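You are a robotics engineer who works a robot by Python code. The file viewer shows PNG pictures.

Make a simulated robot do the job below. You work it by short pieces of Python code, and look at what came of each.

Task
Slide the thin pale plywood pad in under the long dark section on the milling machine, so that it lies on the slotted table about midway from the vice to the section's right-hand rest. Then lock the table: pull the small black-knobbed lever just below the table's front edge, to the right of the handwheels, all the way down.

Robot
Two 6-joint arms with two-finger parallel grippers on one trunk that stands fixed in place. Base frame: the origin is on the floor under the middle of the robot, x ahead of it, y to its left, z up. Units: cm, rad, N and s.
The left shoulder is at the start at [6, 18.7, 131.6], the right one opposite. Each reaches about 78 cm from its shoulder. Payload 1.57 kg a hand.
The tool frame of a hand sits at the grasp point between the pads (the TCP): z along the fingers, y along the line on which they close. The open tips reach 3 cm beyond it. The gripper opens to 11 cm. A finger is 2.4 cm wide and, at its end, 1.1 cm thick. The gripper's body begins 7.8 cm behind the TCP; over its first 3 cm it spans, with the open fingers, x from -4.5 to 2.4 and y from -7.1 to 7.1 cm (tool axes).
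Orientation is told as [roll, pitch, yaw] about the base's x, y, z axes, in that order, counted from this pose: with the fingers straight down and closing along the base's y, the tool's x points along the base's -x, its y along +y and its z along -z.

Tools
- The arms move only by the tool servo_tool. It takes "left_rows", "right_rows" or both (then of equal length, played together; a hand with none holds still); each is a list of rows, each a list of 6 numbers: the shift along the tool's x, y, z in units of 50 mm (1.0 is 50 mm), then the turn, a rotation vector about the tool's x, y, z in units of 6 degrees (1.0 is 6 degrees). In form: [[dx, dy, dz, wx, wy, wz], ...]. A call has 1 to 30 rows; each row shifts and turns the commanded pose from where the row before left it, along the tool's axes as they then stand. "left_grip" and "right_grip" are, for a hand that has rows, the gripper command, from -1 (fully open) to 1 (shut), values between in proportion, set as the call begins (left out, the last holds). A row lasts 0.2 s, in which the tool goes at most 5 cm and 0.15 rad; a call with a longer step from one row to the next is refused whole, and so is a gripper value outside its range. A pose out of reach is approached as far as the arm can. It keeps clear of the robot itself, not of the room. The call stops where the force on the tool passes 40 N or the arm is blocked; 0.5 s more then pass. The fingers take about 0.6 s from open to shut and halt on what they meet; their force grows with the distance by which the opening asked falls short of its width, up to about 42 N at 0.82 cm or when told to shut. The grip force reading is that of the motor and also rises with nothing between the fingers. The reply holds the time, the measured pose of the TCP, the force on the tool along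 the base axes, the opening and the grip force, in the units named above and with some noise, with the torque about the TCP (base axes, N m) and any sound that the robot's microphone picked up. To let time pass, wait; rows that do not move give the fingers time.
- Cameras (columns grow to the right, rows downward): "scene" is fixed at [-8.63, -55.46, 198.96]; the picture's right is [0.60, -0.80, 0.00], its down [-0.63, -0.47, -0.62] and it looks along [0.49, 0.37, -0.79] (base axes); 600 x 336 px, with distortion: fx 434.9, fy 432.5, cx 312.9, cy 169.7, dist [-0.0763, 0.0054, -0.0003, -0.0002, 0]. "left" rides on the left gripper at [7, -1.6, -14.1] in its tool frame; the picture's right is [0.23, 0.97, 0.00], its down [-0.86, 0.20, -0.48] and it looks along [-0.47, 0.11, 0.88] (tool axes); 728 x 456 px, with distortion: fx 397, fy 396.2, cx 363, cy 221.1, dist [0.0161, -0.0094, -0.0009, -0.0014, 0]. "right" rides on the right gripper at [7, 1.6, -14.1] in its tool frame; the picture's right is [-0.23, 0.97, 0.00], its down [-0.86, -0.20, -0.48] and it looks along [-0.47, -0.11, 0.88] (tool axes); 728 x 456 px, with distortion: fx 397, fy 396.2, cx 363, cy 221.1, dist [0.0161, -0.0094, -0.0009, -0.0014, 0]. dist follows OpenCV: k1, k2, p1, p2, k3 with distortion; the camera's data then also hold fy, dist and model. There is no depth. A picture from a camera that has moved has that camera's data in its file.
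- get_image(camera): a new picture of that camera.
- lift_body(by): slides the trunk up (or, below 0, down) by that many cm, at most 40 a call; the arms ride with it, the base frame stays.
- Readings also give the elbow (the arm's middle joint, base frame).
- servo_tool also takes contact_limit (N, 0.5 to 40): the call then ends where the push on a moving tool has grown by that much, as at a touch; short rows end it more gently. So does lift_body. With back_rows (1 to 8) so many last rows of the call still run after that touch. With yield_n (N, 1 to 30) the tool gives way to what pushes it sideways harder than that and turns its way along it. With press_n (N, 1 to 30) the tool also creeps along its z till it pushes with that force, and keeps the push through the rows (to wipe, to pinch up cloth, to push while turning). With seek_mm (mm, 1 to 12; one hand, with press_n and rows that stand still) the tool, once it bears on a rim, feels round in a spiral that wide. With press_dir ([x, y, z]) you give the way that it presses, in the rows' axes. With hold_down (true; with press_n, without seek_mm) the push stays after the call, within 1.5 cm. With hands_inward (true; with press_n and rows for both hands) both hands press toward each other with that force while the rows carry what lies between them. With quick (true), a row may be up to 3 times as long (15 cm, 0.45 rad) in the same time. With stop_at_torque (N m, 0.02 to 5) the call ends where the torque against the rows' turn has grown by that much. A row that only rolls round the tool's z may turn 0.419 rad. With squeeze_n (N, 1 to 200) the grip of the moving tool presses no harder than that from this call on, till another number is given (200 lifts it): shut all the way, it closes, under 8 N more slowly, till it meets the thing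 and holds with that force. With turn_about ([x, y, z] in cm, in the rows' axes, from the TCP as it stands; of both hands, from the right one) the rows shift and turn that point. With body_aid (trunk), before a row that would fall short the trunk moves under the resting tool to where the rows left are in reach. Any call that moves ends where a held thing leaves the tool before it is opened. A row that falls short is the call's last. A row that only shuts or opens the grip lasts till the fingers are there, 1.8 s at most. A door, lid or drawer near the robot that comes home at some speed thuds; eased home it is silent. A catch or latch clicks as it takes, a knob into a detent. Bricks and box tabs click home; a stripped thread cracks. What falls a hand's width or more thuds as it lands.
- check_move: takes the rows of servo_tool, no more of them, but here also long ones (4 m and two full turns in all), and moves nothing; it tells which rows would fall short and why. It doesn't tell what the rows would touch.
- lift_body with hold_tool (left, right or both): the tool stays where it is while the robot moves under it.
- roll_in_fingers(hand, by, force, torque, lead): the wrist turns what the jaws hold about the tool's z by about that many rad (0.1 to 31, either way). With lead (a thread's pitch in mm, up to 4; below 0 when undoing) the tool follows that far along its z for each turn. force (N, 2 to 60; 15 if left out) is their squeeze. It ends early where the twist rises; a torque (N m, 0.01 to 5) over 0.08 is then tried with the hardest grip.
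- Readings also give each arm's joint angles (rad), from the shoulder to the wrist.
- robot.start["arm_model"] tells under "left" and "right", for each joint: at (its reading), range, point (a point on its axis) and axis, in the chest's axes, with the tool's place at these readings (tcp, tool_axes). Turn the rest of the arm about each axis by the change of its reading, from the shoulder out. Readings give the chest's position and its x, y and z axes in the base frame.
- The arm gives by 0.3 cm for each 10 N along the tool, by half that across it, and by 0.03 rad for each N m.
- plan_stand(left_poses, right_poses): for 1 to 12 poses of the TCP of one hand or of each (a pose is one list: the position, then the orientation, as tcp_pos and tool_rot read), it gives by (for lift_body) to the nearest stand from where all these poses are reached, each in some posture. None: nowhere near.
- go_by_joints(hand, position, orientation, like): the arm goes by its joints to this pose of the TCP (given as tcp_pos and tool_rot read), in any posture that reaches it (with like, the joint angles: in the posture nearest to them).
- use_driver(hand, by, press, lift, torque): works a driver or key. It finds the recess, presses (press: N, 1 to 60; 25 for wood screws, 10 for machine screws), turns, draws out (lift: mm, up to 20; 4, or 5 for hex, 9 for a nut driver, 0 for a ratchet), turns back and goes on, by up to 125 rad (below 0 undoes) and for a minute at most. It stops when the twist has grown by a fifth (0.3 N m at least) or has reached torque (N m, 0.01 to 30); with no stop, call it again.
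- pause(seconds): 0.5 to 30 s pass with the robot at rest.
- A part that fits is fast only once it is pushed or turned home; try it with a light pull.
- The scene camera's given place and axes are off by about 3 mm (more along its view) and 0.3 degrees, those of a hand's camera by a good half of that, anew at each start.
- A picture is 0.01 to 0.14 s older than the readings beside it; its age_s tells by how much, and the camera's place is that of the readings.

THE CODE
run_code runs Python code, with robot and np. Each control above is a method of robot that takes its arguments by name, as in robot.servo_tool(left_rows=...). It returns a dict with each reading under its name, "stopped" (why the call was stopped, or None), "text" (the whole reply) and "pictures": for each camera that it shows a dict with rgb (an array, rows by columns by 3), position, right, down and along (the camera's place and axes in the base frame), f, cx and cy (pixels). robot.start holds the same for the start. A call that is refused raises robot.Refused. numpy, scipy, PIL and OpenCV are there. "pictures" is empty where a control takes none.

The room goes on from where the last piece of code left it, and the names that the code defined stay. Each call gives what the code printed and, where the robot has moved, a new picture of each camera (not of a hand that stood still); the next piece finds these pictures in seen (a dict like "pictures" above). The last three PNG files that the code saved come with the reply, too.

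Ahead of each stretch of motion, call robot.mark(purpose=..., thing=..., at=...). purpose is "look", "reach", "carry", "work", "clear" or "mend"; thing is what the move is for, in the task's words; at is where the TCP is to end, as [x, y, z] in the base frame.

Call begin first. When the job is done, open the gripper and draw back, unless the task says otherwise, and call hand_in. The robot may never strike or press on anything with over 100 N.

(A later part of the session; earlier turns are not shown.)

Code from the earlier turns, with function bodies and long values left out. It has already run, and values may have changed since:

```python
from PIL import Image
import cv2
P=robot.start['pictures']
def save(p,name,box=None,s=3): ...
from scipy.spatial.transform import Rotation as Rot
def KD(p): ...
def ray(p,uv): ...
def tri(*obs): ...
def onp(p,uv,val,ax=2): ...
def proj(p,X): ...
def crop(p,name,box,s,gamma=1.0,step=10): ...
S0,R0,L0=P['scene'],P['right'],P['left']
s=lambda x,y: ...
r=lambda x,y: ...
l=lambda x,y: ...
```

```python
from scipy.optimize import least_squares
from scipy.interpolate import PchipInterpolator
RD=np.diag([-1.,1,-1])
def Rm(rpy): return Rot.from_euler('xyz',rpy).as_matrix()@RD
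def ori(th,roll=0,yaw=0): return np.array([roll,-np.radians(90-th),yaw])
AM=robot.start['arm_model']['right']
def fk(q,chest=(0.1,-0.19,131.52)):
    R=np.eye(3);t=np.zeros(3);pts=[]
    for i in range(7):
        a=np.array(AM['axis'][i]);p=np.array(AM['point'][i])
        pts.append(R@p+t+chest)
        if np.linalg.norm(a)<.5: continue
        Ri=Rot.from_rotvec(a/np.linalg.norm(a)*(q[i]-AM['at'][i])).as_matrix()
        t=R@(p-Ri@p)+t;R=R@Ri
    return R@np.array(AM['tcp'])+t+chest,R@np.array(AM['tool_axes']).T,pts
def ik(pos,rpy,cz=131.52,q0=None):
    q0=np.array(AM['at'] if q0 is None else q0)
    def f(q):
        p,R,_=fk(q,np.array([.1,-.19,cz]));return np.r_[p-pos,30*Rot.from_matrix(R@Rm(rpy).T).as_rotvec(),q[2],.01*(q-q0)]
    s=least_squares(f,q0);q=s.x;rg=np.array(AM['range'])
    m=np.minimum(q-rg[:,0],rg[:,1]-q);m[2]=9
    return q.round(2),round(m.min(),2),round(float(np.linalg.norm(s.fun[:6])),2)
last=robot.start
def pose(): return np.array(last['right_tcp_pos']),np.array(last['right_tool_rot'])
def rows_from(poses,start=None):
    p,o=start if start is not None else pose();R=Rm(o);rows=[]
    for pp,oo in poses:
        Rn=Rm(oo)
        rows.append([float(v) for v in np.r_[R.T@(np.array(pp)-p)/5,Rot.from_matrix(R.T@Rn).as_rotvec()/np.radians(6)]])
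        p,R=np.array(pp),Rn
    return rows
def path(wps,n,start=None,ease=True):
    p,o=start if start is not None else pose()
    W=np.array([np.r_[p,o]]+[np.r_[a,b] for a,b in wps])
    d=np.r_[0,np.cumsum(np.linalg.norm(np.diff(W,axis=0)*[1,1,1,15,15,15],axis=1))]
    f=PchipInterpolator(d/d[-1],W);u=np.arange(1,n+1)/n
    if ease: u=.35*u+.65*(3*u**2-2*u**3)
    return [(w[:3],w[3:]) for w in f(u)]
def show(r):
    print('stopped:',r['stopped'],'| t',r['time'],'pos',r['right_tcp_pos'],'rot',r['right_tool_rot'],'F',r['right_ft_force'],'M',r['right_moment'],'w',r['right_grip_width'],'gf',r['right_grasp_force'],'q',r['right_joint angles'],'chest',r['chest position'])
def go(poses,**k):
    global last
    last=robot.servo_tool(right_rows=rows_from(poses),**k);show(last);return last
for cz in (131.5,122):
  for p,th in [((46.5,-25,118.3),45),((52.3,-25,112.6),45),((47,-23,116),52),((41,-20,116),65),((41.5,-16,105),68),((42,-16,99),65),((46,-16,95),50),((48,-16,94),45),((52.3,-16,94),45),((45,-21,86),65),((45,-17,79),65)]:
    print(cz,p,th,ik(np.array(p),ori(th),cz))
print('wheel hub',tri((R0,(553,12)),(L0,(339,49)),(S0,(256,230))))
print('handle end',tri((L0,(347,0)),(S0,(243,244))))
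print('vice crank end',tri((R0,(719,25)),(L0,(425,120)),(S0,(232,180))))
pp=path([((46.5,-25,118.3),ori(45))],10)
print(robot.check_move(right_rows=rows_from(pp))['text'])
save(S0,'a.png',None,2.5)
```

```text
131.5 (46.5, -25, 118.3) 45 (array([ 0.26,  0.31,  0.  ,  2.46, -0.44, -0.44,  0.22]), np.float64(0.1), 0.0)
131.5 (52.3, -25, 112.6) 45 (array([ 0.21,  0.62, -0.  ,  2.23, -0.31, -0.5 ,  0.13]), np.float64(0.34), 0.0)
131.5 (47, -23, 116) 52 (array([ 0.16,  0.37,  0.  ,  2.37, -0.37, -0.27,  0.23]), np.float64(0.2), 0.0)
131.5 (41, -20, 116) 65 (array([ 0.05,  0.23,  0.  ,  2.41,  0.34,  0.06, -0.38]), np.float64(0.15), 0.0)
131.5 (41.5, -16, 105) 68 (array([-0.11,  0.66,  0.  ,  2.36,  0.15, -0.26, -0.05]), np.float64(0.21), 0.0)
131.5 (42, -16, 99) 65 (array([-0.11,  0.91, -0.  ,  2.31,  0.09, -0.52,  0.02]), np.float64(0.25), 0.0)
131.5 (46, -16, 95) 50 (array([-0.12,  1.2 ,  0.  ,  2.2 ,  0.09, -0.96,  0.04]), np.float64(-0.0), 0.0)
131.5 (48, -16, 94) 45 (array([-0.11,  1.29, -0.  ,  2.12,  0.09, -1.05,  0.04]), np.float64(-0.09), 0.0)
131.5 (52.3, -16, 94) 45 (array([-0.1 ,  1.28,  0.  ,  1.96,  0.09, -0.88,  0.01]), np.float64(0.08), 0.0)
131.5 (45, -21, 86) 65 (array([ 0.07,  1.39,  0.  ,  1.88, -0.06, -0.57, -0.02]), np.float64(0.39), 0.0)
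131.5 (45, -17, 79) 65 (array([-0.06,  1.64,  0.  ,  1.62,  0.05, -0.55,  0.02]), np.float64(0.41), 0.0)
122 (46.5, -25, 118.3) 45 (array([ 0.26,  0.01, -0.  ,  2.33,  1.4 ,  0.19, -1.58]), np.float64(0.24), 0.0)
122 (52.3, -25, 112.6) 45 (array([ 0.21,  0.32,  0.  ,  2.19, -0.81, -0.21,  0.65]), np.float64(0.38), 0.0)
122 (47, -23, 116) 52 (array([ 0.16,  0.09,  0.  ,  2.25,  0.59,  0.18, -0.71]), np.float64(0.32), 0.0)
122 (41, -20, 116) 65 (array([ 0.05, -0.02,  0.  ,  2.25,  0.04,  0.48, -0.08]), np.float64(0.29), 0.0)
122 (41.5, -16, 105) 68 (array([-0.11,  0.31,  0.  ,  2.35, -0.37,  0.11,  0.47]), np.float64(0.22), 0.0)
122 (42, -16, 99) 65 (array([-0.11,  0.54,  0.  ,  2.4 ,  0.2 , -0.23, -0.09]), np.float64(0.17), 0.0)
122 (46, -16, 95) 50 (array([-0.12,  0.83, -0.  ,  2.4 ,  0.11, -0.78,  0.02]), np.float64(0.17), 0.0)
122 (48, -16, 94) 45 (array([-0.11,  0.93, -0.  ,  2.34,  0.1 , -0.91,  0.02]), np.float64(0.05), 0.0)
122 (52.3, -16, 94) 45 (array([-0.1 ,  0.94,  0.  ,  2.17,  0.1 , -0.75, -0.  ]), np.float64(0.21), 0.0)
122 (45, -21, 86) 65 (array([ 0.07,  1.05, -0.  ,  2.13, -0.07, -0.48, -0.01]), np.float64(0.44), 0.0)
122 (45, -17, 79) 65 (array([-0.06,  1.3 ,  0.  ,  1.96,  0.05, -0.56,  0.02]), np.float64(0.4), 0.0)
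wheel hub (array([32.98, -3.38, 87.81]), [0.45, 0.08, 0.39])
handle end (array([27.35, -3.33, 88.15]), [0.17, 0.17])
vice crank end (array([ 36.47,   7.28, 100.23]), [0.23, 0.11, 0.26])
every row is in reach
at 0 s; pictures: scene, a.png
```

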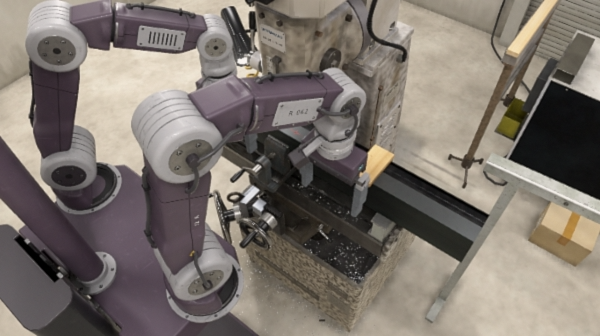

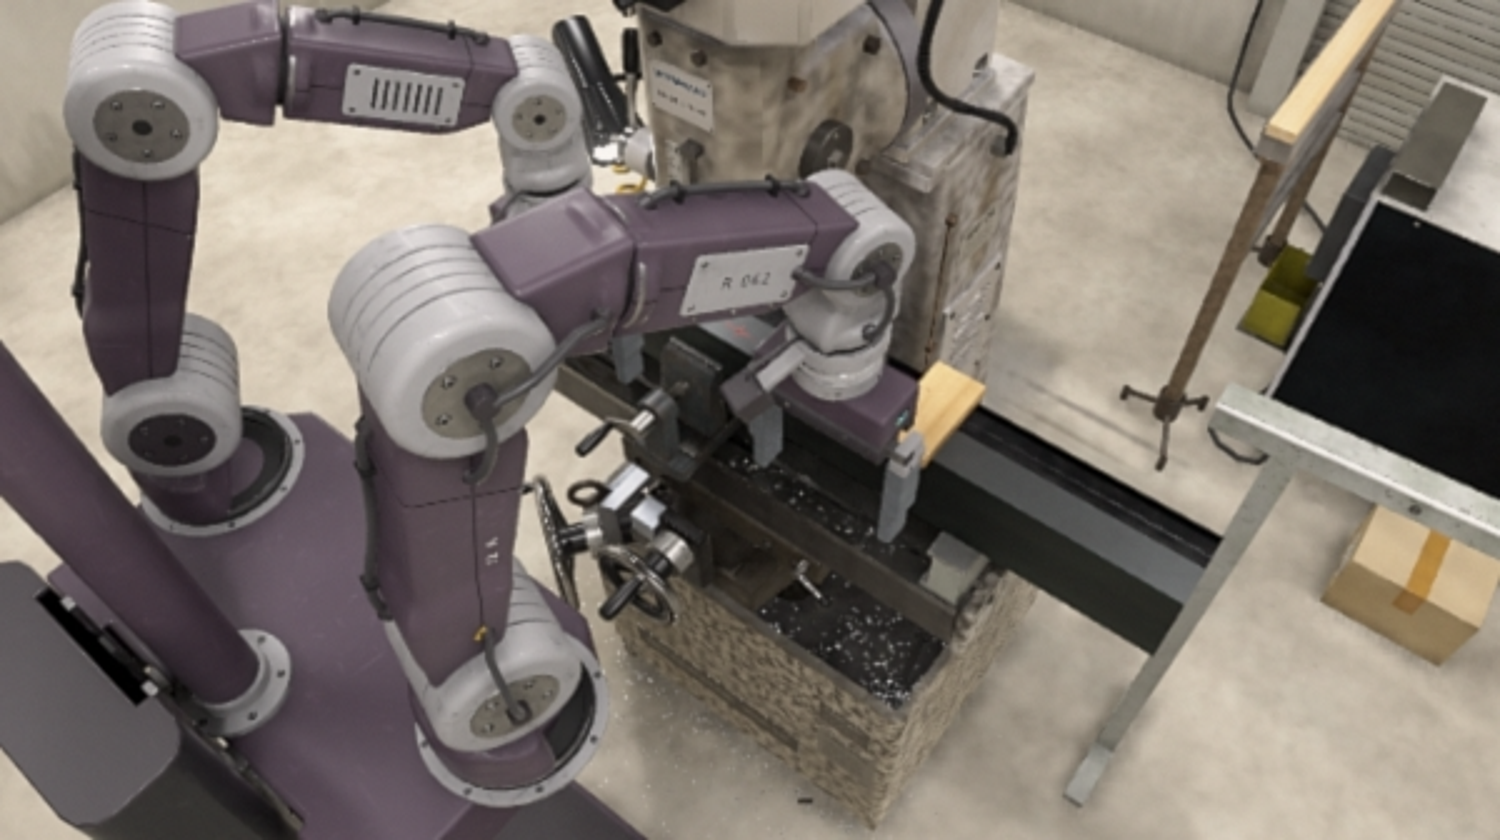

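```python
TH=50
for p,th in [((46,-25,116),TH),((52.5,-25,113),TH),((48,-23,115),TH+2),((42,-19.5,114),60),((41.5,-17,106),68),((42,-16,99),68),((45,-16,95.5),56),((47.5,-16,94.3),TH),((52.5,-16,94.2),TH)]:
    print(p,th,ik(np.array(p),ori(th)))
qg=ik(np.array((46,-25,116)),ori(TH))[0];q0=np.array(AM['at'])
for u in np.linspace(0,1,9):
    p,R,pts=fk(q0+(qg-q0)*u,np.array([.1,-.19,131.52]));print(p.round(1),Rot.from_matrix(R@RD).as_euler('xyz').round(2))
```

```text
(46, -25, 116) 50 (array([ 0.25,  0.37, -0.  ,  2.42, -0.46, -0.37,  0.24]), np.float64(0.14), 0.0)
(52.5, -25, 113) 50 (array([ 0.2 ,  0.59,  0.  ,  2.15, -0.42, -0.32,  0.25]), np.float64(0.41), 0.0)
(48, -23, 115) 52 (array([ 0.15,  0.43,  0.  ,  2.33, -0.34, -0.29,  0.2 ]), np.float64(0.23), 0.0)
(42, -19.5, 114) 60 (array([ 0.03,  0.32, -0.  ,  2.48, -0.08, -0.18,  0.06]), np.float64(0.09), 0.0)
(41.5, -17, 106) 68 (array([-0.07,  0.62, -0.  ,  2.37,  0.11, -0.23, -0.04]), np.float64(0.2), 0.0)
(42, -16, 99) 68 (array([-0.11,  0.9 , -0.  ,  2.27,  0.1 , -0.41,  0.01]), np.float64(0.29), 0.0)
(45, -16, 95.5) 56 (array([-0.11,  1.12,  0.  ,  2.22,  0.09, -0.79,  0.03]), np.float64(0.17), 0.0)
(47.5, -16, 94.3) 50 (array([-0.11,  1.22, -0.  ,  2.13,  0.09, -0.91,  0.03]), np.float64(0.05), 0.0)
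(52.5, -16, 94.2) 50 (array([-0.09,  1.23,  0.  ,  1.93,  0.09, -0.71,  0.  ]), np.float64(0.25), 0.0)
[ 33.6 -28.2 129.9] [-0. -0. -0.]
[ 35.8 -29.9 127.2] [-0.07 -0.07 -0.03]
[ 37.9 -31.1 124.8] [-0.13 -0.16 -0.04]
[ 39.9 -31.8 122.7] [-0.17 -0.24 -0.04]
[ 41.7 -31.8 120.8] [-0.19 -0.34 -0.02]
[ 43.3 -31.1 119.2] [-0.18 -0.43  0.  ]
[ 44.7 -29.7 117.8] [-0.15 -0.52  0.02]
[ 45.6 -27.7 116.7] [-0.1  -0.62  0.02]
[ 46.2 -25.1 116. ] [-0.  -0.7  0. ]
at 0 s; pictures: none, as the robot has not moved
```

```python
robot.mark(purpose="reach",thing="thin pale plywood pad",at=[46,-25,116])
last=robot.go_by_joints(hand="right",position=[46,-25,116],orientation=[float(v) for v in ori(TH)],like=[float(v) for v in qg]);show(last)
```

```text
stopped: None | t 3.0 pos [45.91, -24.97, 116.02] rot [0.005, -0.697, 0.001] F [-0.2, -0.1, -0.5] M [0.02, 0.04, 0.06] w 11.0 gf 0.1 q [0.253, 0.363, 0.0, 2.426, -0.475, -0.365, 0.251] chest [0.12, -0.19, 131.52]
at 3 s; pictures: scene, right
```

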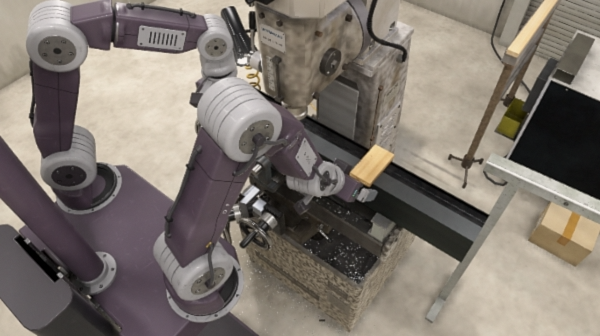

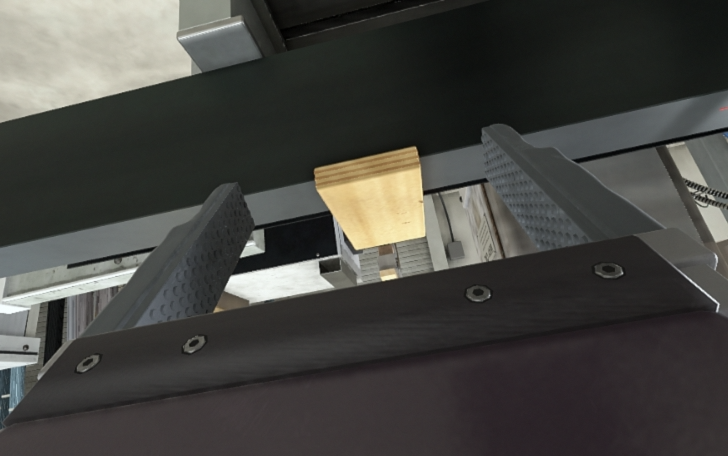

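```python
R1,S1=seen['right'],seen['scene']
print({a:b for a,b in R1.items() if a!='rgb'})
crop(R1,'a.png',(295,130,445,265),8,0.8)
crop(S1,'b.png',(320,130,420,220),11,0.8)
crop(R1,'c.png',(160,0,560,280),3.4,0.5)
```

```text
{'position': array([ 31.53, -23.44, 122.34]), 'right': array([0.1725, 0.9738, 0.148 ]), 'down': array([ 0.3489, -0.201 ,  0.9154]), 'along': array([ 0.9212, -0.1063, -0.3744]), 'f': 397.0, 'cx': 363.0, 'cy': 221.1, 'fy': 396.2, 'dist': array([ 0.0161, -0.0094, -0.0009, -0.0014,  0.    ]), 'model': 'radial', 'age_s': 0.107}
at 3 s; pictures: a.png, b.png, c.png
```

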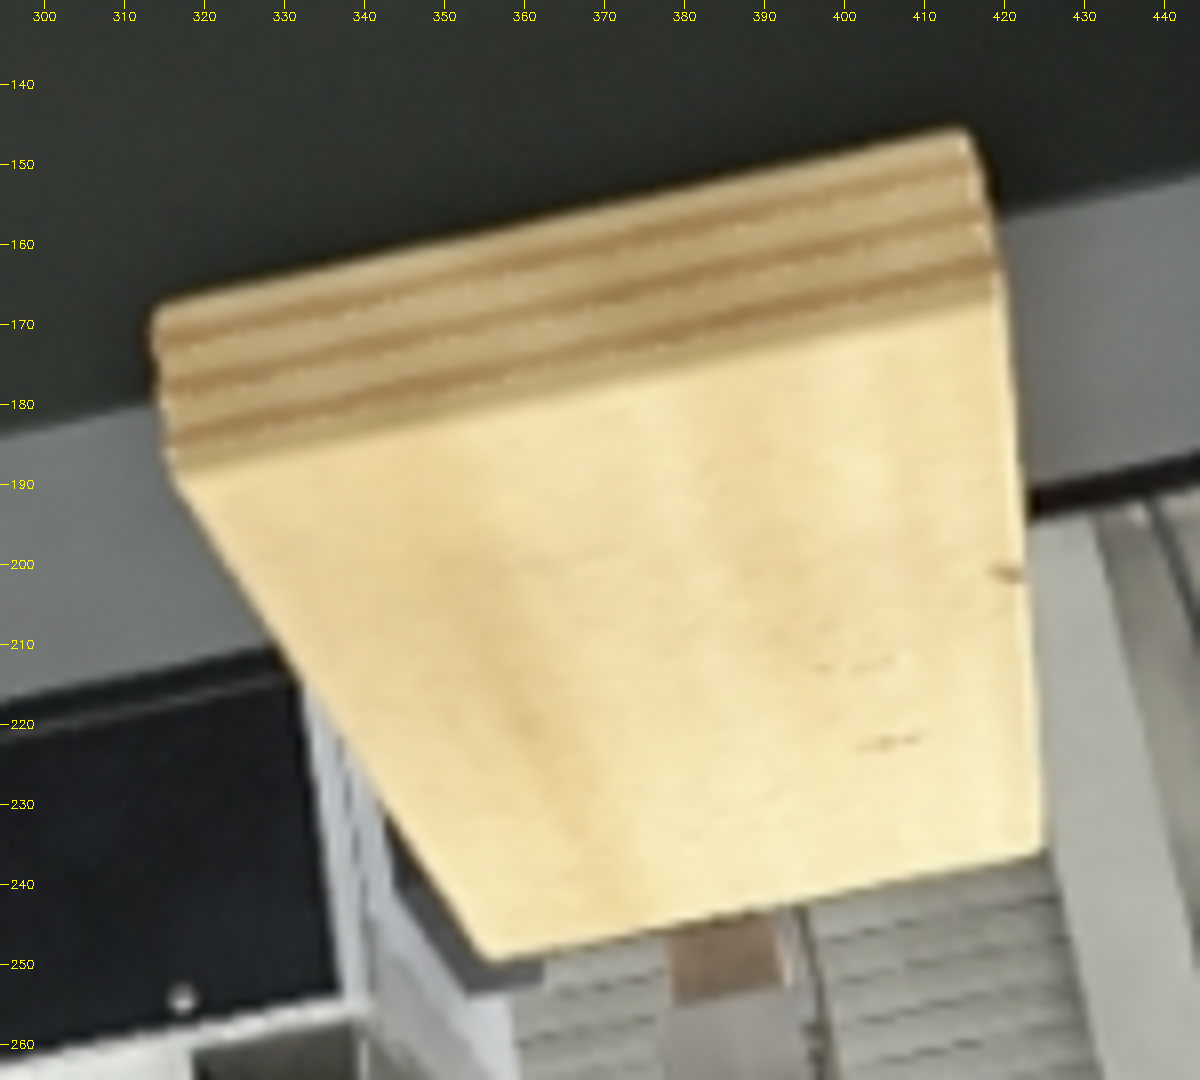

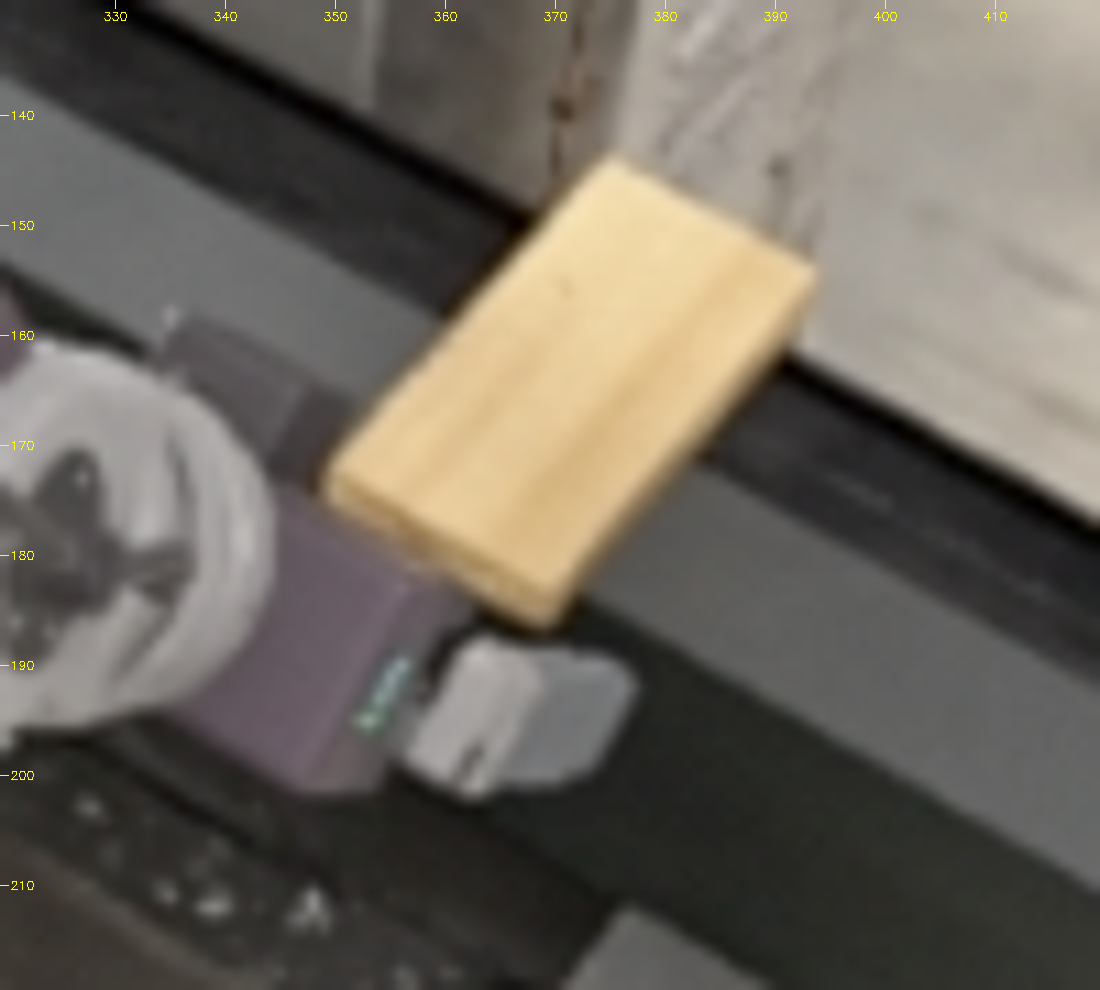

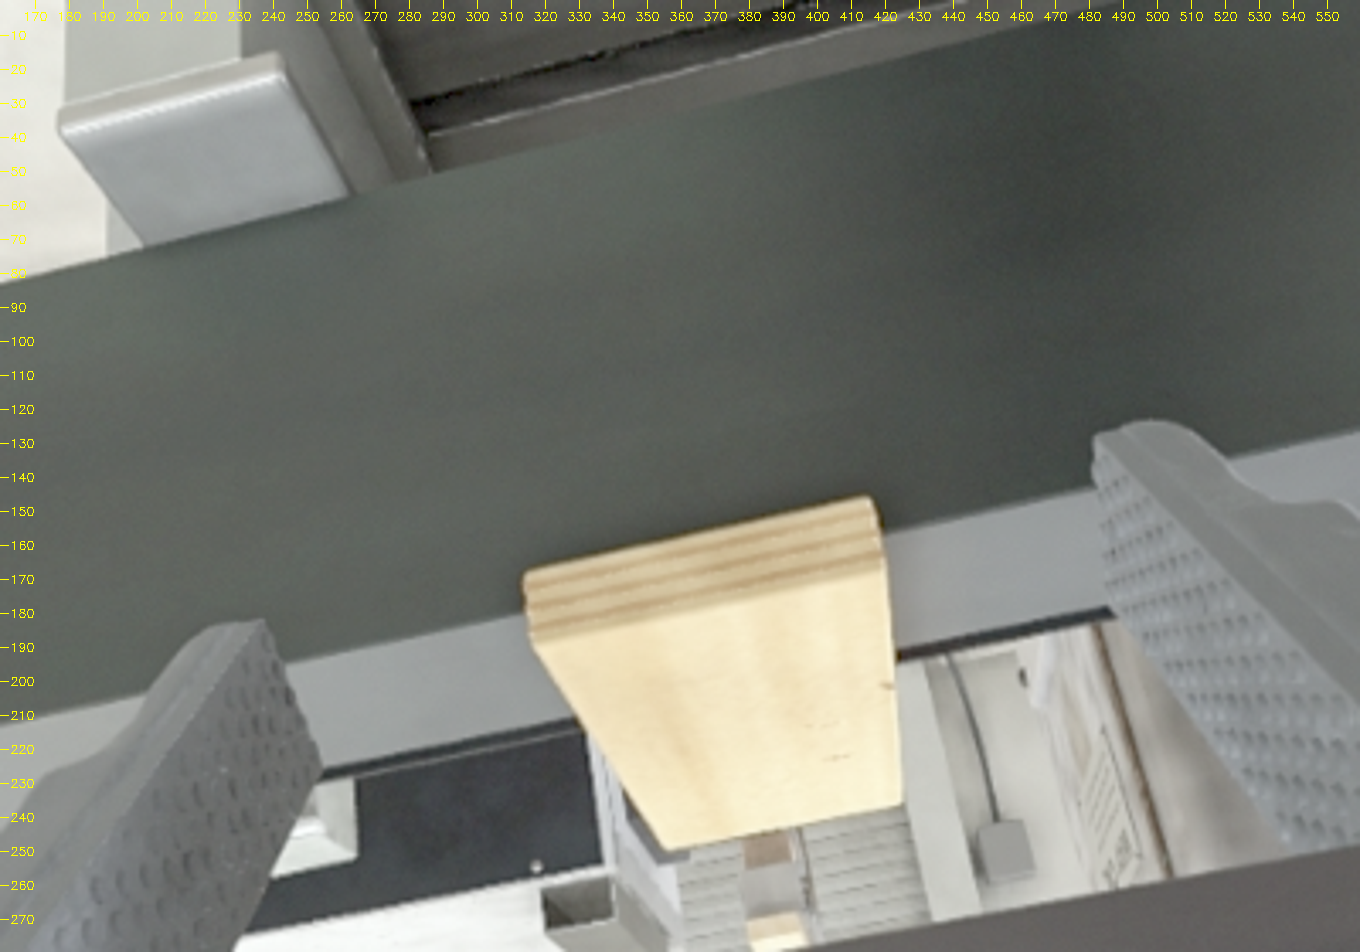

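```python
obs=[(R1,(313.2,167.6),(-1,-1,0)),(R1,(415.8,145),(-1,1,0)),(R1,(316,189.8),(-1,-1,1)),(R1,(420.3,167),(-1,1,1)),(R1,(355,250),(1,-1,1)),(R1,(425.2,235.8),(1,1,1)),
(R0,(401.5,273.5),(-1,-1,0)),(R0,(460.5,262.5),(-1,1,0)),(L0,(18,221),(-1,-1,0)),(L0,(7.8,228.5),(-1,-1,1)),
(S1,(375.2,143.3),(1,1,1)),(S1,(394,154),(1,-1,1)),(S1,(369.2,183.8),(-1,-1,1)),(S1,(349.3,172),(-1,1,1)),(S1,(369,187),(-1,-1,0))]
def corner(v,c):
    x,y,z,a,L,W,T=v
    return np.array([x,y,z])+Rot.from_euler('z',a).apply([c[0]*L/2,c[1]*W/2,c[2]*T])
def f(v): return np.concatenate([proj(p,corner(v,c))[0]-uv for p,uv,c in obs])
s_=least_squares(f,[58,-25,109.7,0,12,6,1.2]);print(s_.x.round(3),s_.fun.round(1))
obs_all=obs;obs=obs[:8];s2=least_squares(f,s_.x);print(s2.x.round(3),s2.fun.round(1))
z=s2.x[2]
print('sec top front',[onp(R1,uv,z) for uv in [(295,184),(313,180),(420,156.5),(444,151.5)]])
print('sec bottom',[onp(R1,uv,53.7,0) for uv in [(160,83),(286,50.5),(470,5)]])
print('rest',tri((R1,(177,39)),(R0,(333,223))),tri((R1,(243,20)),(R0,(367.5,215.5))))
# finger in tool frame
p,o=pose();Rt=Rm(o)
def to_tool_cam(c,p,Rt):
    d=dict(c);d['position']=Rt.T@(c['position']-p)
    for k in('right','down','along'):d[k]=Rt.T@c[k]
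    return d
CT=to_tool_cam(R1,p,Rt)
print('fingerR',[onp(CT,uv,-5.5,1) for uv in [(237,182),(254,224),(254,228),(228,280),(170,262)]])
print('fingerL',[onp(CT,uv,5.5,1) for uv in [(481.5,128),(484,174),(538,250),(559,222)]])
```

```text
[ 5.77070e+01 -2.51220e+01  1.10145e+02 -7.00000e-03  1.22050e+01
  6.03500e+00  1.46300e+00] [ 1.2 -1.  -0.8 -0.5  1.  -1.3 -0.2 -0.6  0.5 -1.3 -0.4 -0.7  3.3 -0.8
  2.3 -0.4 -1.8  0.7 -4.4  1.2  1.3  0.2  1.9 -0.1  1.6 -0.6  1.6 -0.3
  1.2 -0.3]
[ 5.78840e+01 -2.51750e+01  1.10111e+02 -4.00000e-03  1.23620e+01
  6.16000e+00  1.50000e+00] [-0.6 -0.1 -1.  -0.2 -0.8 -0.  -0.3  0.2  0.1 -0.2  0.1  0.1  2.2  0.1
  2.2  0.2]
sec top front [array([ 53.18, -29.84, 110.11]), array([ 53.17, -28.65, 110.11]), array([ 53.18, -21.83, 110.11]), array([ 53.21, -20.35, 110.11])]
sec bottom [array([ 53.7 , -39.95,  98.52]), array([ 53.7 , -29.68,  98.47]), array([ 53.7 , -15.91,  98.66])]
rest (array([ 49.93, -36.12,  99.04]), [0.07, 0.07]) (array([ 50.15, -31.54,  98.58]), [0.12, 0.12])
fingerR [array([ 1.46, -5.5 ,  2.36]), array([-0.71, -5.5 ,  2.3 ]), array([-0.83, -5.5 ,  2.12]), array([-0.82, -5.5 , -1.9 ]), array([ 1.73, -5.5 , -4.31])]
fingerL [array([1.22, 5.5 , 3.02]), array([-1.11,  5.5 ,  3.36]), array([-1.1 ,  5.5 , -3.23]), array([ 0.84,  5.5 , -4.8 ])]
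at 3 s; pictures: none, as the robot has not moved
```

```python
G=np.array([52.6,-25.15,113.5])
robot.mark(purpose="reach",thing="thin pale plywood pad",at=G.tolist())
go(path([((50.8,-25.15,114.7),ori(TH)),(G,ori(TH))],7),right_grip=-0.45)
R2=last['pictures'].get('right')
print(last['pictures'].keys())
```

```text
stopped: None | t 4.8 pos [52.64, -25.2, 113.43] rot [-0.003, -0.701, -0.004] F [0.7, -1.0, 1.1] M [0.02, 0.03, 0.01] w 8.0 gf 0.0 q [0.199, 0.572, 0.0, 2.154, -0.422, -0.302, 0.255] chest [0.1, -0.18, 131.52]
dict_keys([])
at 5 s; pictures: scene, right
```

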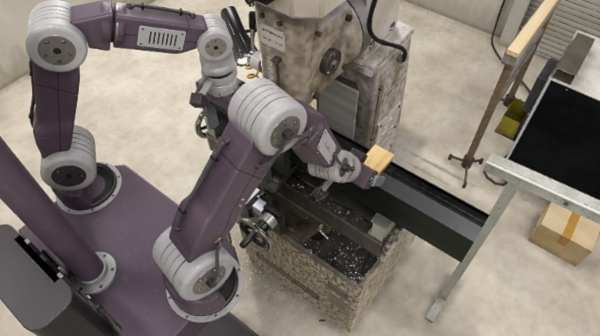

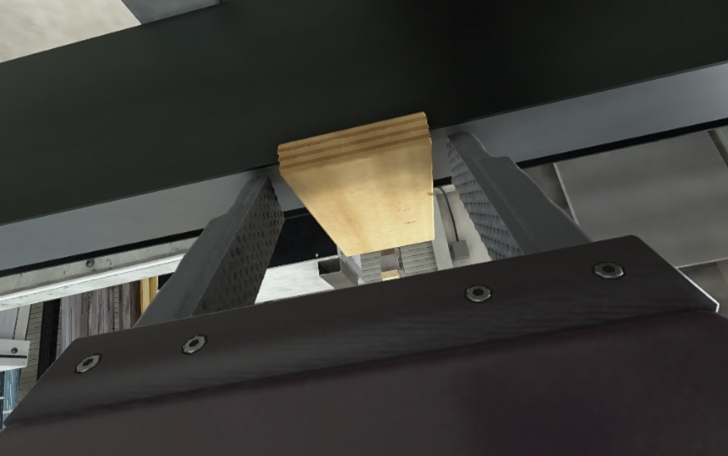

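```python
R2=seen['right']
crop(R2,'a.png',(220,90,520,280),4.5,0.6)
ob2=[(R2,(277.5,144.5),(-1,-1,0)),(R2,(424,111),(-1,1,0)),(R2,(280.5,171),(-1,-1,1)),(R2,(431.5,138),(-1,1,1)),(R2,(347,256),(1,-1,1)),(R2,(434.5,238.5),(1,1,1))]
obs=obs_all[:8]+ob2;s3=least_squares(f,s_.x);print(s3.x.round(3),s3.fun.round(1))
print([onp(R2,(267,175),-29.2,1),onp(R2,(283,218),-29.2,1),onp(R2,(447,135),-21.2,1),onp(R2,(451,182),-21.2,1)])
```

```text
[ 5.80100e+01 -2.51910e+01  1.10236e+02 -5.00000e-03  1.26530e+01
  6.14300e+00  1.35900e+00] [-0.5  1.5 -0.8  1.6 -0.9 -0.4 -0.6 -0.1  0.4  0.5 -0.3  1.   2.3  0.6
  2.3  0.8  0.3 -1.3  0.3 -1.5 -0.5  0.7 -0.1  0.1 -0.1 -1.  -0.  -0.5]
[array([ 52.72, -29.2 , 110.97]), array([ 54.35, -29.2 , 112.4 ]), array([ 53.63, -21.2 , 110.44]), array([ 56.23, -21.2 , 111.5 ])]
at 5 s; pictures: a.png
```

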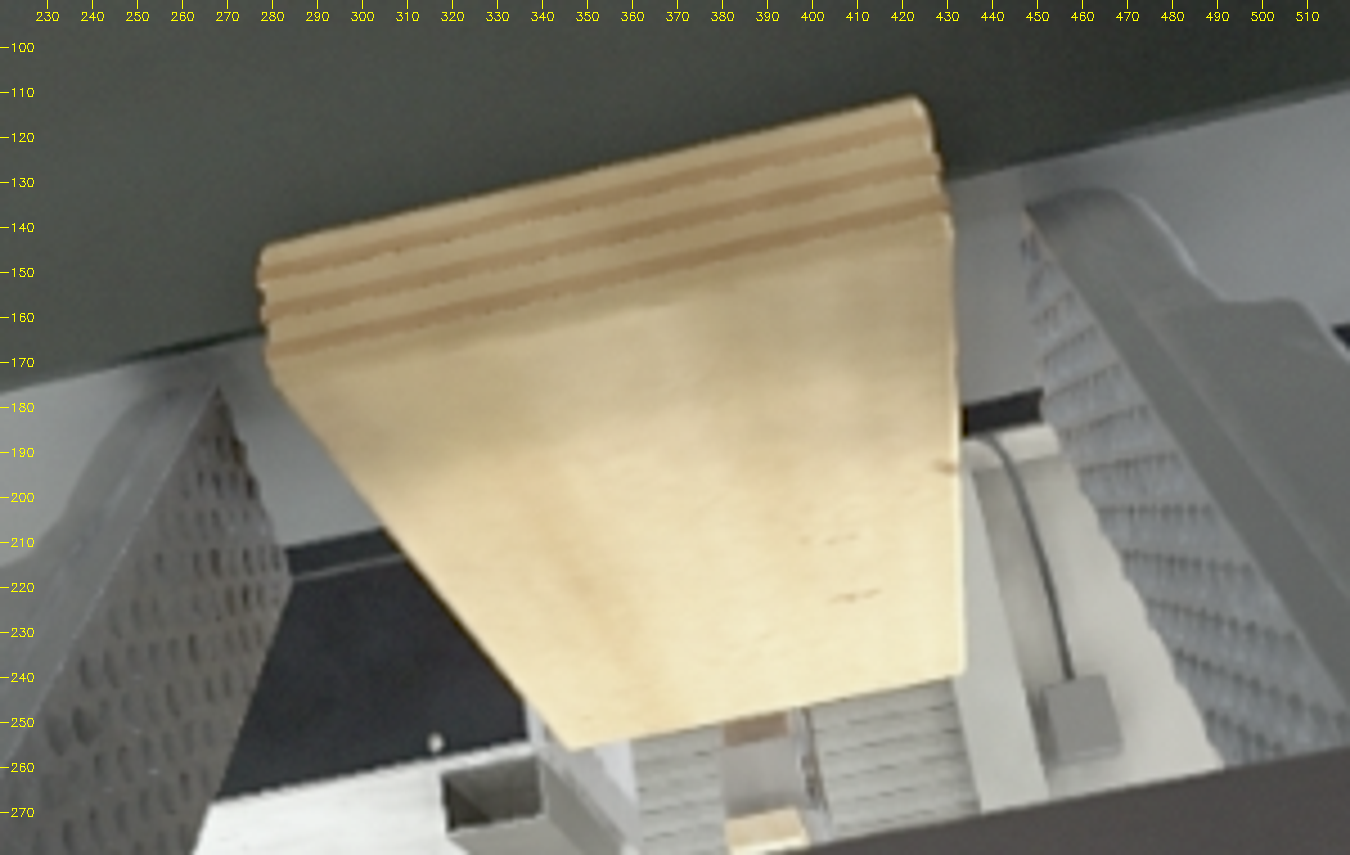

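```python
last=robot.servo_tool(right_rows=[[0,0,0,0,0,0]],right_grip=1,squeeze_n=40);show(last)
Gp,Go=pose()
padT=[Rm(Go).T@(corner(np.array([57.9,-25.17,110.2,0,12.45,6.1,1.45]),c)-Gp) for c in [(-1,0,0),(-1,0,1),(1,0,0),(1,0,1)]]
def padw(p,o): return np.array([np.array(p)+Rm(o)@t for t in padT]).round(1)
wps=[((51.6,-24.8,115.6),ori(TH)),((46,-21.5,116),ori(53)),((41.5,-18.5,113.5),ori(62)),((41.0,-16.6,107),ori(69)),((41.8,-16,102),ori(69))]
pp=path(wps,20)
for p,o in pp: print(p.round(1),round(90+np.degrees(o[1])),padw(p,o)[:,[0,2]].tolist(),ik(p,o)[0])
print(robot.check_move(right_rows=rows_from(pp))['text'])
```

```text
stopped: None | t 5.8 pos [52.67, -25.24, 113.44] rot [0.001, -0.697, -0.005] F [-0.5, 0.4, -0.3] M [0.07, -0.01, 0.0] w 5.87 gf 42.2 q [0.202, 0.571, 0.0, 2.154, -0.445, -0.3, 0.274] chest [0.15, -0.15, 131.62]
[ 52.5 -25.2 114.1] 50 [[51.5, 110.9], [51.5, 112.4], [63.9, 110.9], [63.9, 112.4]] [ 0.2   0.55 -0.    2.15 -0.48 -0.28  0.31]
[ 52.1 -25.  115. ] 50 [[51.1, 111.8], [51.1, 113.3], [63.6, 111.8], [63.6, 113.3]] [ 0.2   0.52  0.    2.17 -0.51 -0.27  0.34]
[ 51.6 -24.8 115.6] 50 [[50.6, 112.4], [50.6, 113.8], [63.0, 112.4], [63.0, 113.8]] [ 0.2   0.49 -0.    2.19 -0.51 -0.26  0.35]
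[ 50.7 -24.3 115.8] 50 [[49.7, 112.5], [49.7, 114.0], [62.1, 112.5], [62.1, 113.9]] [ 0.19  0.46 -0.    2.23 -0.47 -0.27  0.31]
[ 49.5 -23.6 115.9] 51 [[48.4, 112.6], [48.5, 114.1], [60.9, 112.5], [60.9, 114.0]] [ 0.17  0.43  0.    2.28 -0.41 -0.27  0.27]
[ 48.  -22.7 116. ] 52 [[46.9, 112.7], [47.0, 114.2], [59.4, 112.4], [59.4, 113.9]] [ 0.14  0.39  0.    2.34 -0.34 -0.27  0.22]
[ 46.5 -21.8 116. ] 53 [[45.3, 112.8], [45.4, 114.3], [57.8, 112.3], [57.8, 113.7]] [ 0.11  0.36 -0.    2.39 -0.27 -0.26  0.17]
[ 45.  -20.9 115.9] 54 [[43.8, 112.7], [43.9, 114.2], [56.2, 111.8], [56.3, 113.3]] [ 0.08  0.33 -0.    2.43 -0.21 -0.24  0.13]
[ 43.5 -20.  115.3] 57 [[42.1, 112.2], [42.3, 113.6], [54.5, 110.8], [54.6, 112.2]] [ 0.05  0.31 -0.    2.46 -0.13 -0.21  0.09]
[ 42.1 -19.2 114.4] 60 [[40.6, 111.4], [40.8, 112.8], [52.9, 109.3], [53.1, 110.7]] [ 0.01  0.31  0.    2.47 -0.04 -0.17  0.03]
[ 41.5 -18.4 113.4] 62 [[39.8, 110.4], [40.1, 111.9], [52.0, 107.8], [52.3, 109.2]] [-0.02  0.34  0.    2.46  0.05 -0.14 -0.03]
[ 41.3 -17.8 112.1] 65 [[39.5, 109.2], [39.9, 110.6], [51.6, 106.1], [51.9, 107.5]] [-0.04  0.38  0.    2.44  0.13 -0.13 -0.09]
[ 41.1 -17.3 110.4] 67 [[39.2, 107.6], [39.7, 109.0], [51.2, 104.0], [51.6, 105.4]] [-0.06  0.45 -0.    2.41  0.18 -0.12 -0.13]
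[ 41.  -16.9 108.7] 68 [[39.1, 105.9], [39.5, 107.3], [50.9, 102.0], [51.3, 103.4]] [-0.07  0.51 -0.    2.39  0.19 -0.14 -0.12]
[ 41.  -16.6 107.1] 69 [[39.0, 104.4], [39.5, 105.7], [50.8, 100.3], [51.3, 101.7]] [-0.08  0.57 -0.    2.38  0.17 -0.17 -0.09]
[ 41.1 -16.4 105.7] 69 [[39.1, 103.0], [39.5, 104.4], [50.9, 99.0], [51.3, 100.3]] [-0.09  0.63  0.    2.37  0.15 -0.22 -0.06]
[ 41.2 -16.2 104.5] 69 [[39.2, 101.8], [39.7, 103.1], [51.0, 97.7], [51.5, 99.1]] [-0.1   0.68 -0.    2.35  0.14 -0.25 -0.04]
[ 41.5 -16.1 103.5] 69 [[39.5, 100.7], [39.9, 102.1], [51.2, 96.7], [51.7, 98.1]] [-0.1   0.72 -0.    2.34  0.13 -0.28 -0.03]
[ 41.6 -16.  102.6] 69 [[39.7, 99.9], [40.1, 101.2], [51.4, 95.8], [51.9, 97.2]] [-0.1   0.75  0.    2.32  0.12 -0.3  -0.02]
[ 41.8 -16.  102. ] 69 [[39.8, 99.3], [40.3, 100.6], [51.6, 95.2], [52.1, 96.6]] [-0.1   0.78  0.    2.31  0.12 -0.31 -0.02]
every row is in reach
at 6 s; pictures: scene, right
```

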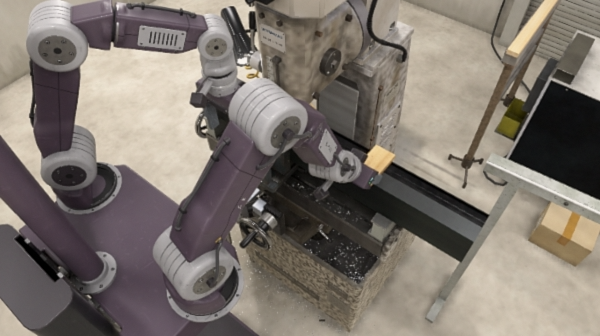

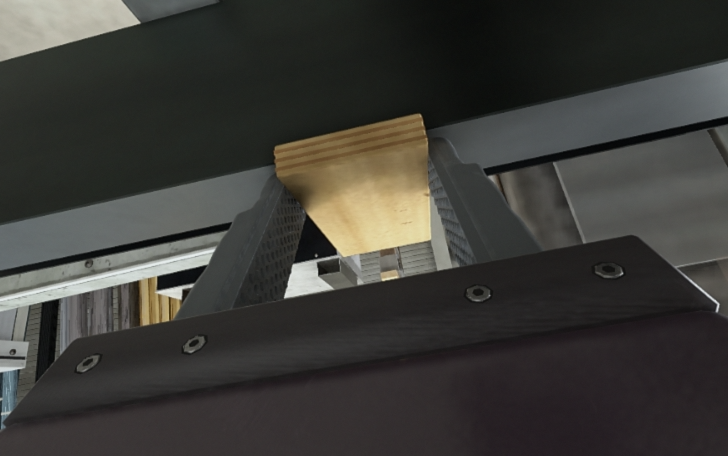

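```python
R3=seen['right']
robot.mark(purpose="carry",thing="thin pale plywood pad",at=[41.4,-16,101.5])
go(path([((51.8,-24.9,116.0),ori(TH)),((49,-23.3,117.4),ori(51.5))],6))
```

```text
stopped: None | t 7.4 pos [49.05, -23.27, 117.43] rot [-0.003, -0.671, 0.002] F [-0.1, 0.6, -0.1] M [-0.01, 0.01, -0.01] w 5.87 gf 41.8 q [0.155, 0.361, 0.0, 2.283, -0.515, -0.194, 0.382] chest [0.11, -0.15, 131.62]
at 7 s; pictures: scene, right
```

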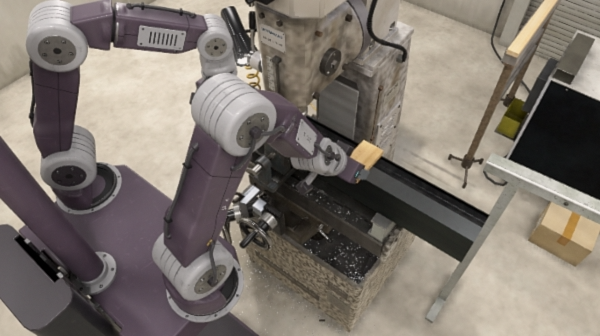

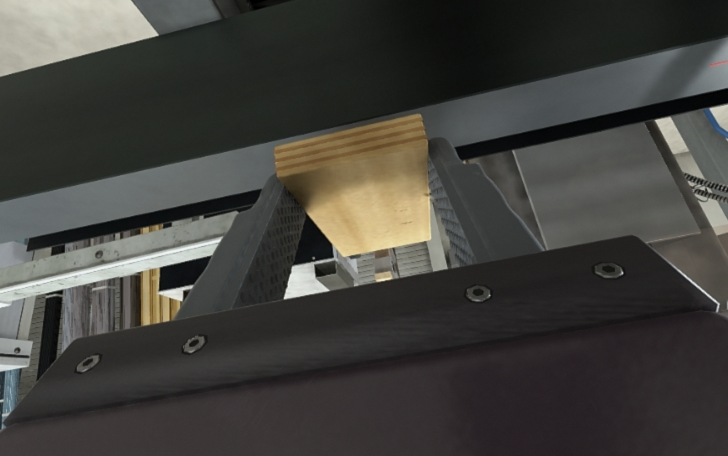

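```python
wps=[((44.5,-20.5,117.4),ori(56)),((40.9,-18.8,115),ori(63)),((40.4,-17.6,110.5),ori(67.5)),((40.5,-16.5,106),ori(68)),((41.2,-16,100.6),ori(67))]
pp=path(wps,16)
mind=9
for p,o in path(wps,80):
    c=np.array([np.array(p)+Rm(o)@t for t in padT])
    for q in list(np.linspace(c[0],c[2],30))+[c[3]]:
        mind=min(mind,np.hypot(max(53.2-q[0],0),max(q[2]-110.2,98.5-q[2],0)))
print(mind,[ (ik(p,o)[0][[3,4,5]].tolist()) for p,o in pp])
t=robot.check_move(right_rows=rows_from(pp))['text'];print(t)
if mind>1.4 and 'every row is in reach' in t:
    robot.mark(purpose="carry",thing="thin pale plywood pad",at=[41.2,-16,100.6])
    go(pp)
```

```text
1.0335848987403242 [[2.3, -0.47, -0.19], [2.33, -0.42, -0.19], [2.37, -0.37, -0.17], [2.4, -0.33, -0.14], [2.43, -0.28, -0.1], [2.46, -0.17, -0.07], [2.46, 0.01, -0.06], [2.45, 0.16, -0.06], [2.43, 0.17, -0.1], [2.43, 0.15, -0.16], [2.42, 0.14, -0.23], [2.4, 0.12, -0.29], [2.39, 0.11, -0.34], [2.37, 0.11, -0.38], [2.35, 0.1, -0.42], [2.34, 0.1, -0.44]]
every row is in reach
at 7 s; pictures: scene
```

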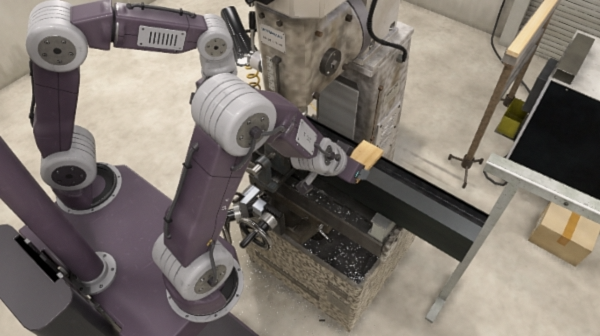

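```python
wps=[((43.8,-20.0,117.7),ori(57)),((40.3,-18.8,115.5),ori(63.5)),((40.0,-17.9,110.5),ori(67)),((40.3,-16.6,106),ori(68)),((41.2,-16,100.6),ori(67))]
pp=path(wps,17)
def clear(wps):
    mind=9
    for p,o in path(wps,80):
        c=np.array([np.array(p)+Rm(o)@t for t in padT])
        for q in list(np.linspace(c[0],c[2],30))+list(np.linspace(c[1],c[3],30)):
            mind=min(mind,np.hypot(max(53.2-q[0],0),max(q[2]-110.2,98.5-q[2],0)))
    return mind
mind=clear(wps)
print(mind,[ (ik(p,o)[0][[3,4,5]].tolist()) for p,o in pp])
t=robot.check_move(right_rows=rows_from(pp))['text'];print(t)
if mind>1.4 and 'every row is in reach' in t:
    robot.mark(purpose="carry",thing="thin pale plywood pad",at=[41.2,-16,100.6])
    go(pp)
```

```text
1.7233213230176834 [[2.3, -0.48, -0.19], [2.33, -0.43, -0.18], [2.36, -0.38, -0.16], [2.39, -0.34, -0.13], [2.42, -0.31, -0.09], [2.45, -0.29, -0.05], [2.47, -0.13, -0.03], [2.47, 0.11, -0.04], [2.46, 0.11, -0.08], [2.46, 0.1, -0.14], [2.44, 0.12, -0.2], [2.43, 0.12, -0.25], [2.41, 0.12, -0.3], [2.39, 0.11, -0.35], [2.37, 0.11, -0.39], [2.35, 0.1, -0.42], [2.34, 0.1, -0.44]]
every row is in reach
stopped: None | t 11.2 pos [41.25, -15.98, 100.43] rot [-0.003, -0.399, 0.0] F [0.4, -0.6, -0.7] M [-0.02, 0.0, 0.0] w 5.87 gf 41.9 q [-0.112, 0.836, 0.0, 2.344, 0.11, -0.436, 0.003] chest [0.17, -0.13, 131.62]
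at 11 s; pictures: scene, right
```

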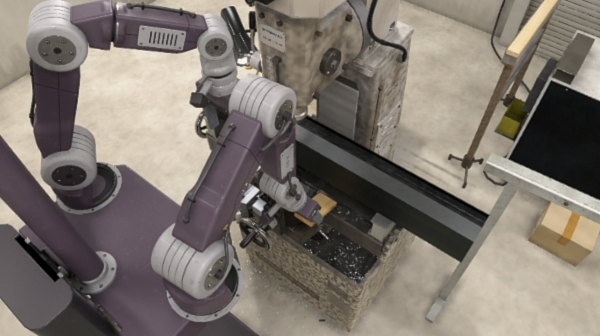

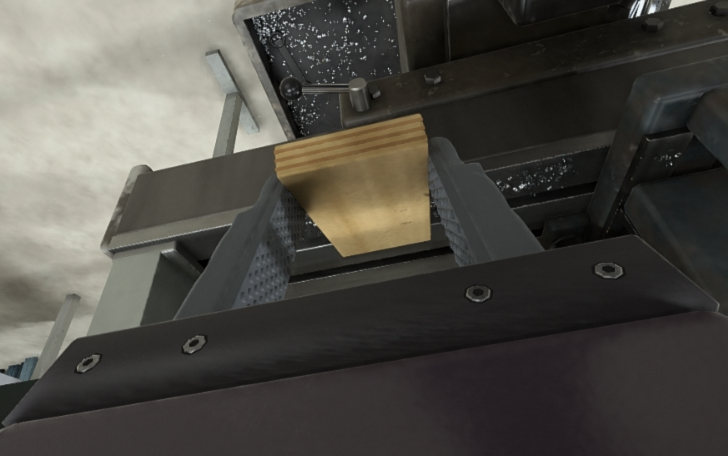

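```python
R4,S4=seen['right'],seen['scene']
crop(R4,'a.png',(260,50,460,140),7,0.5)
crop(R4,'b.png',(60,130,400,350),4,0.5)
crop(R4,'c.png',(400,0,728,300),4,0.45)
```

```text
at 11 s; pictures: a.png, b.png, c.png
```

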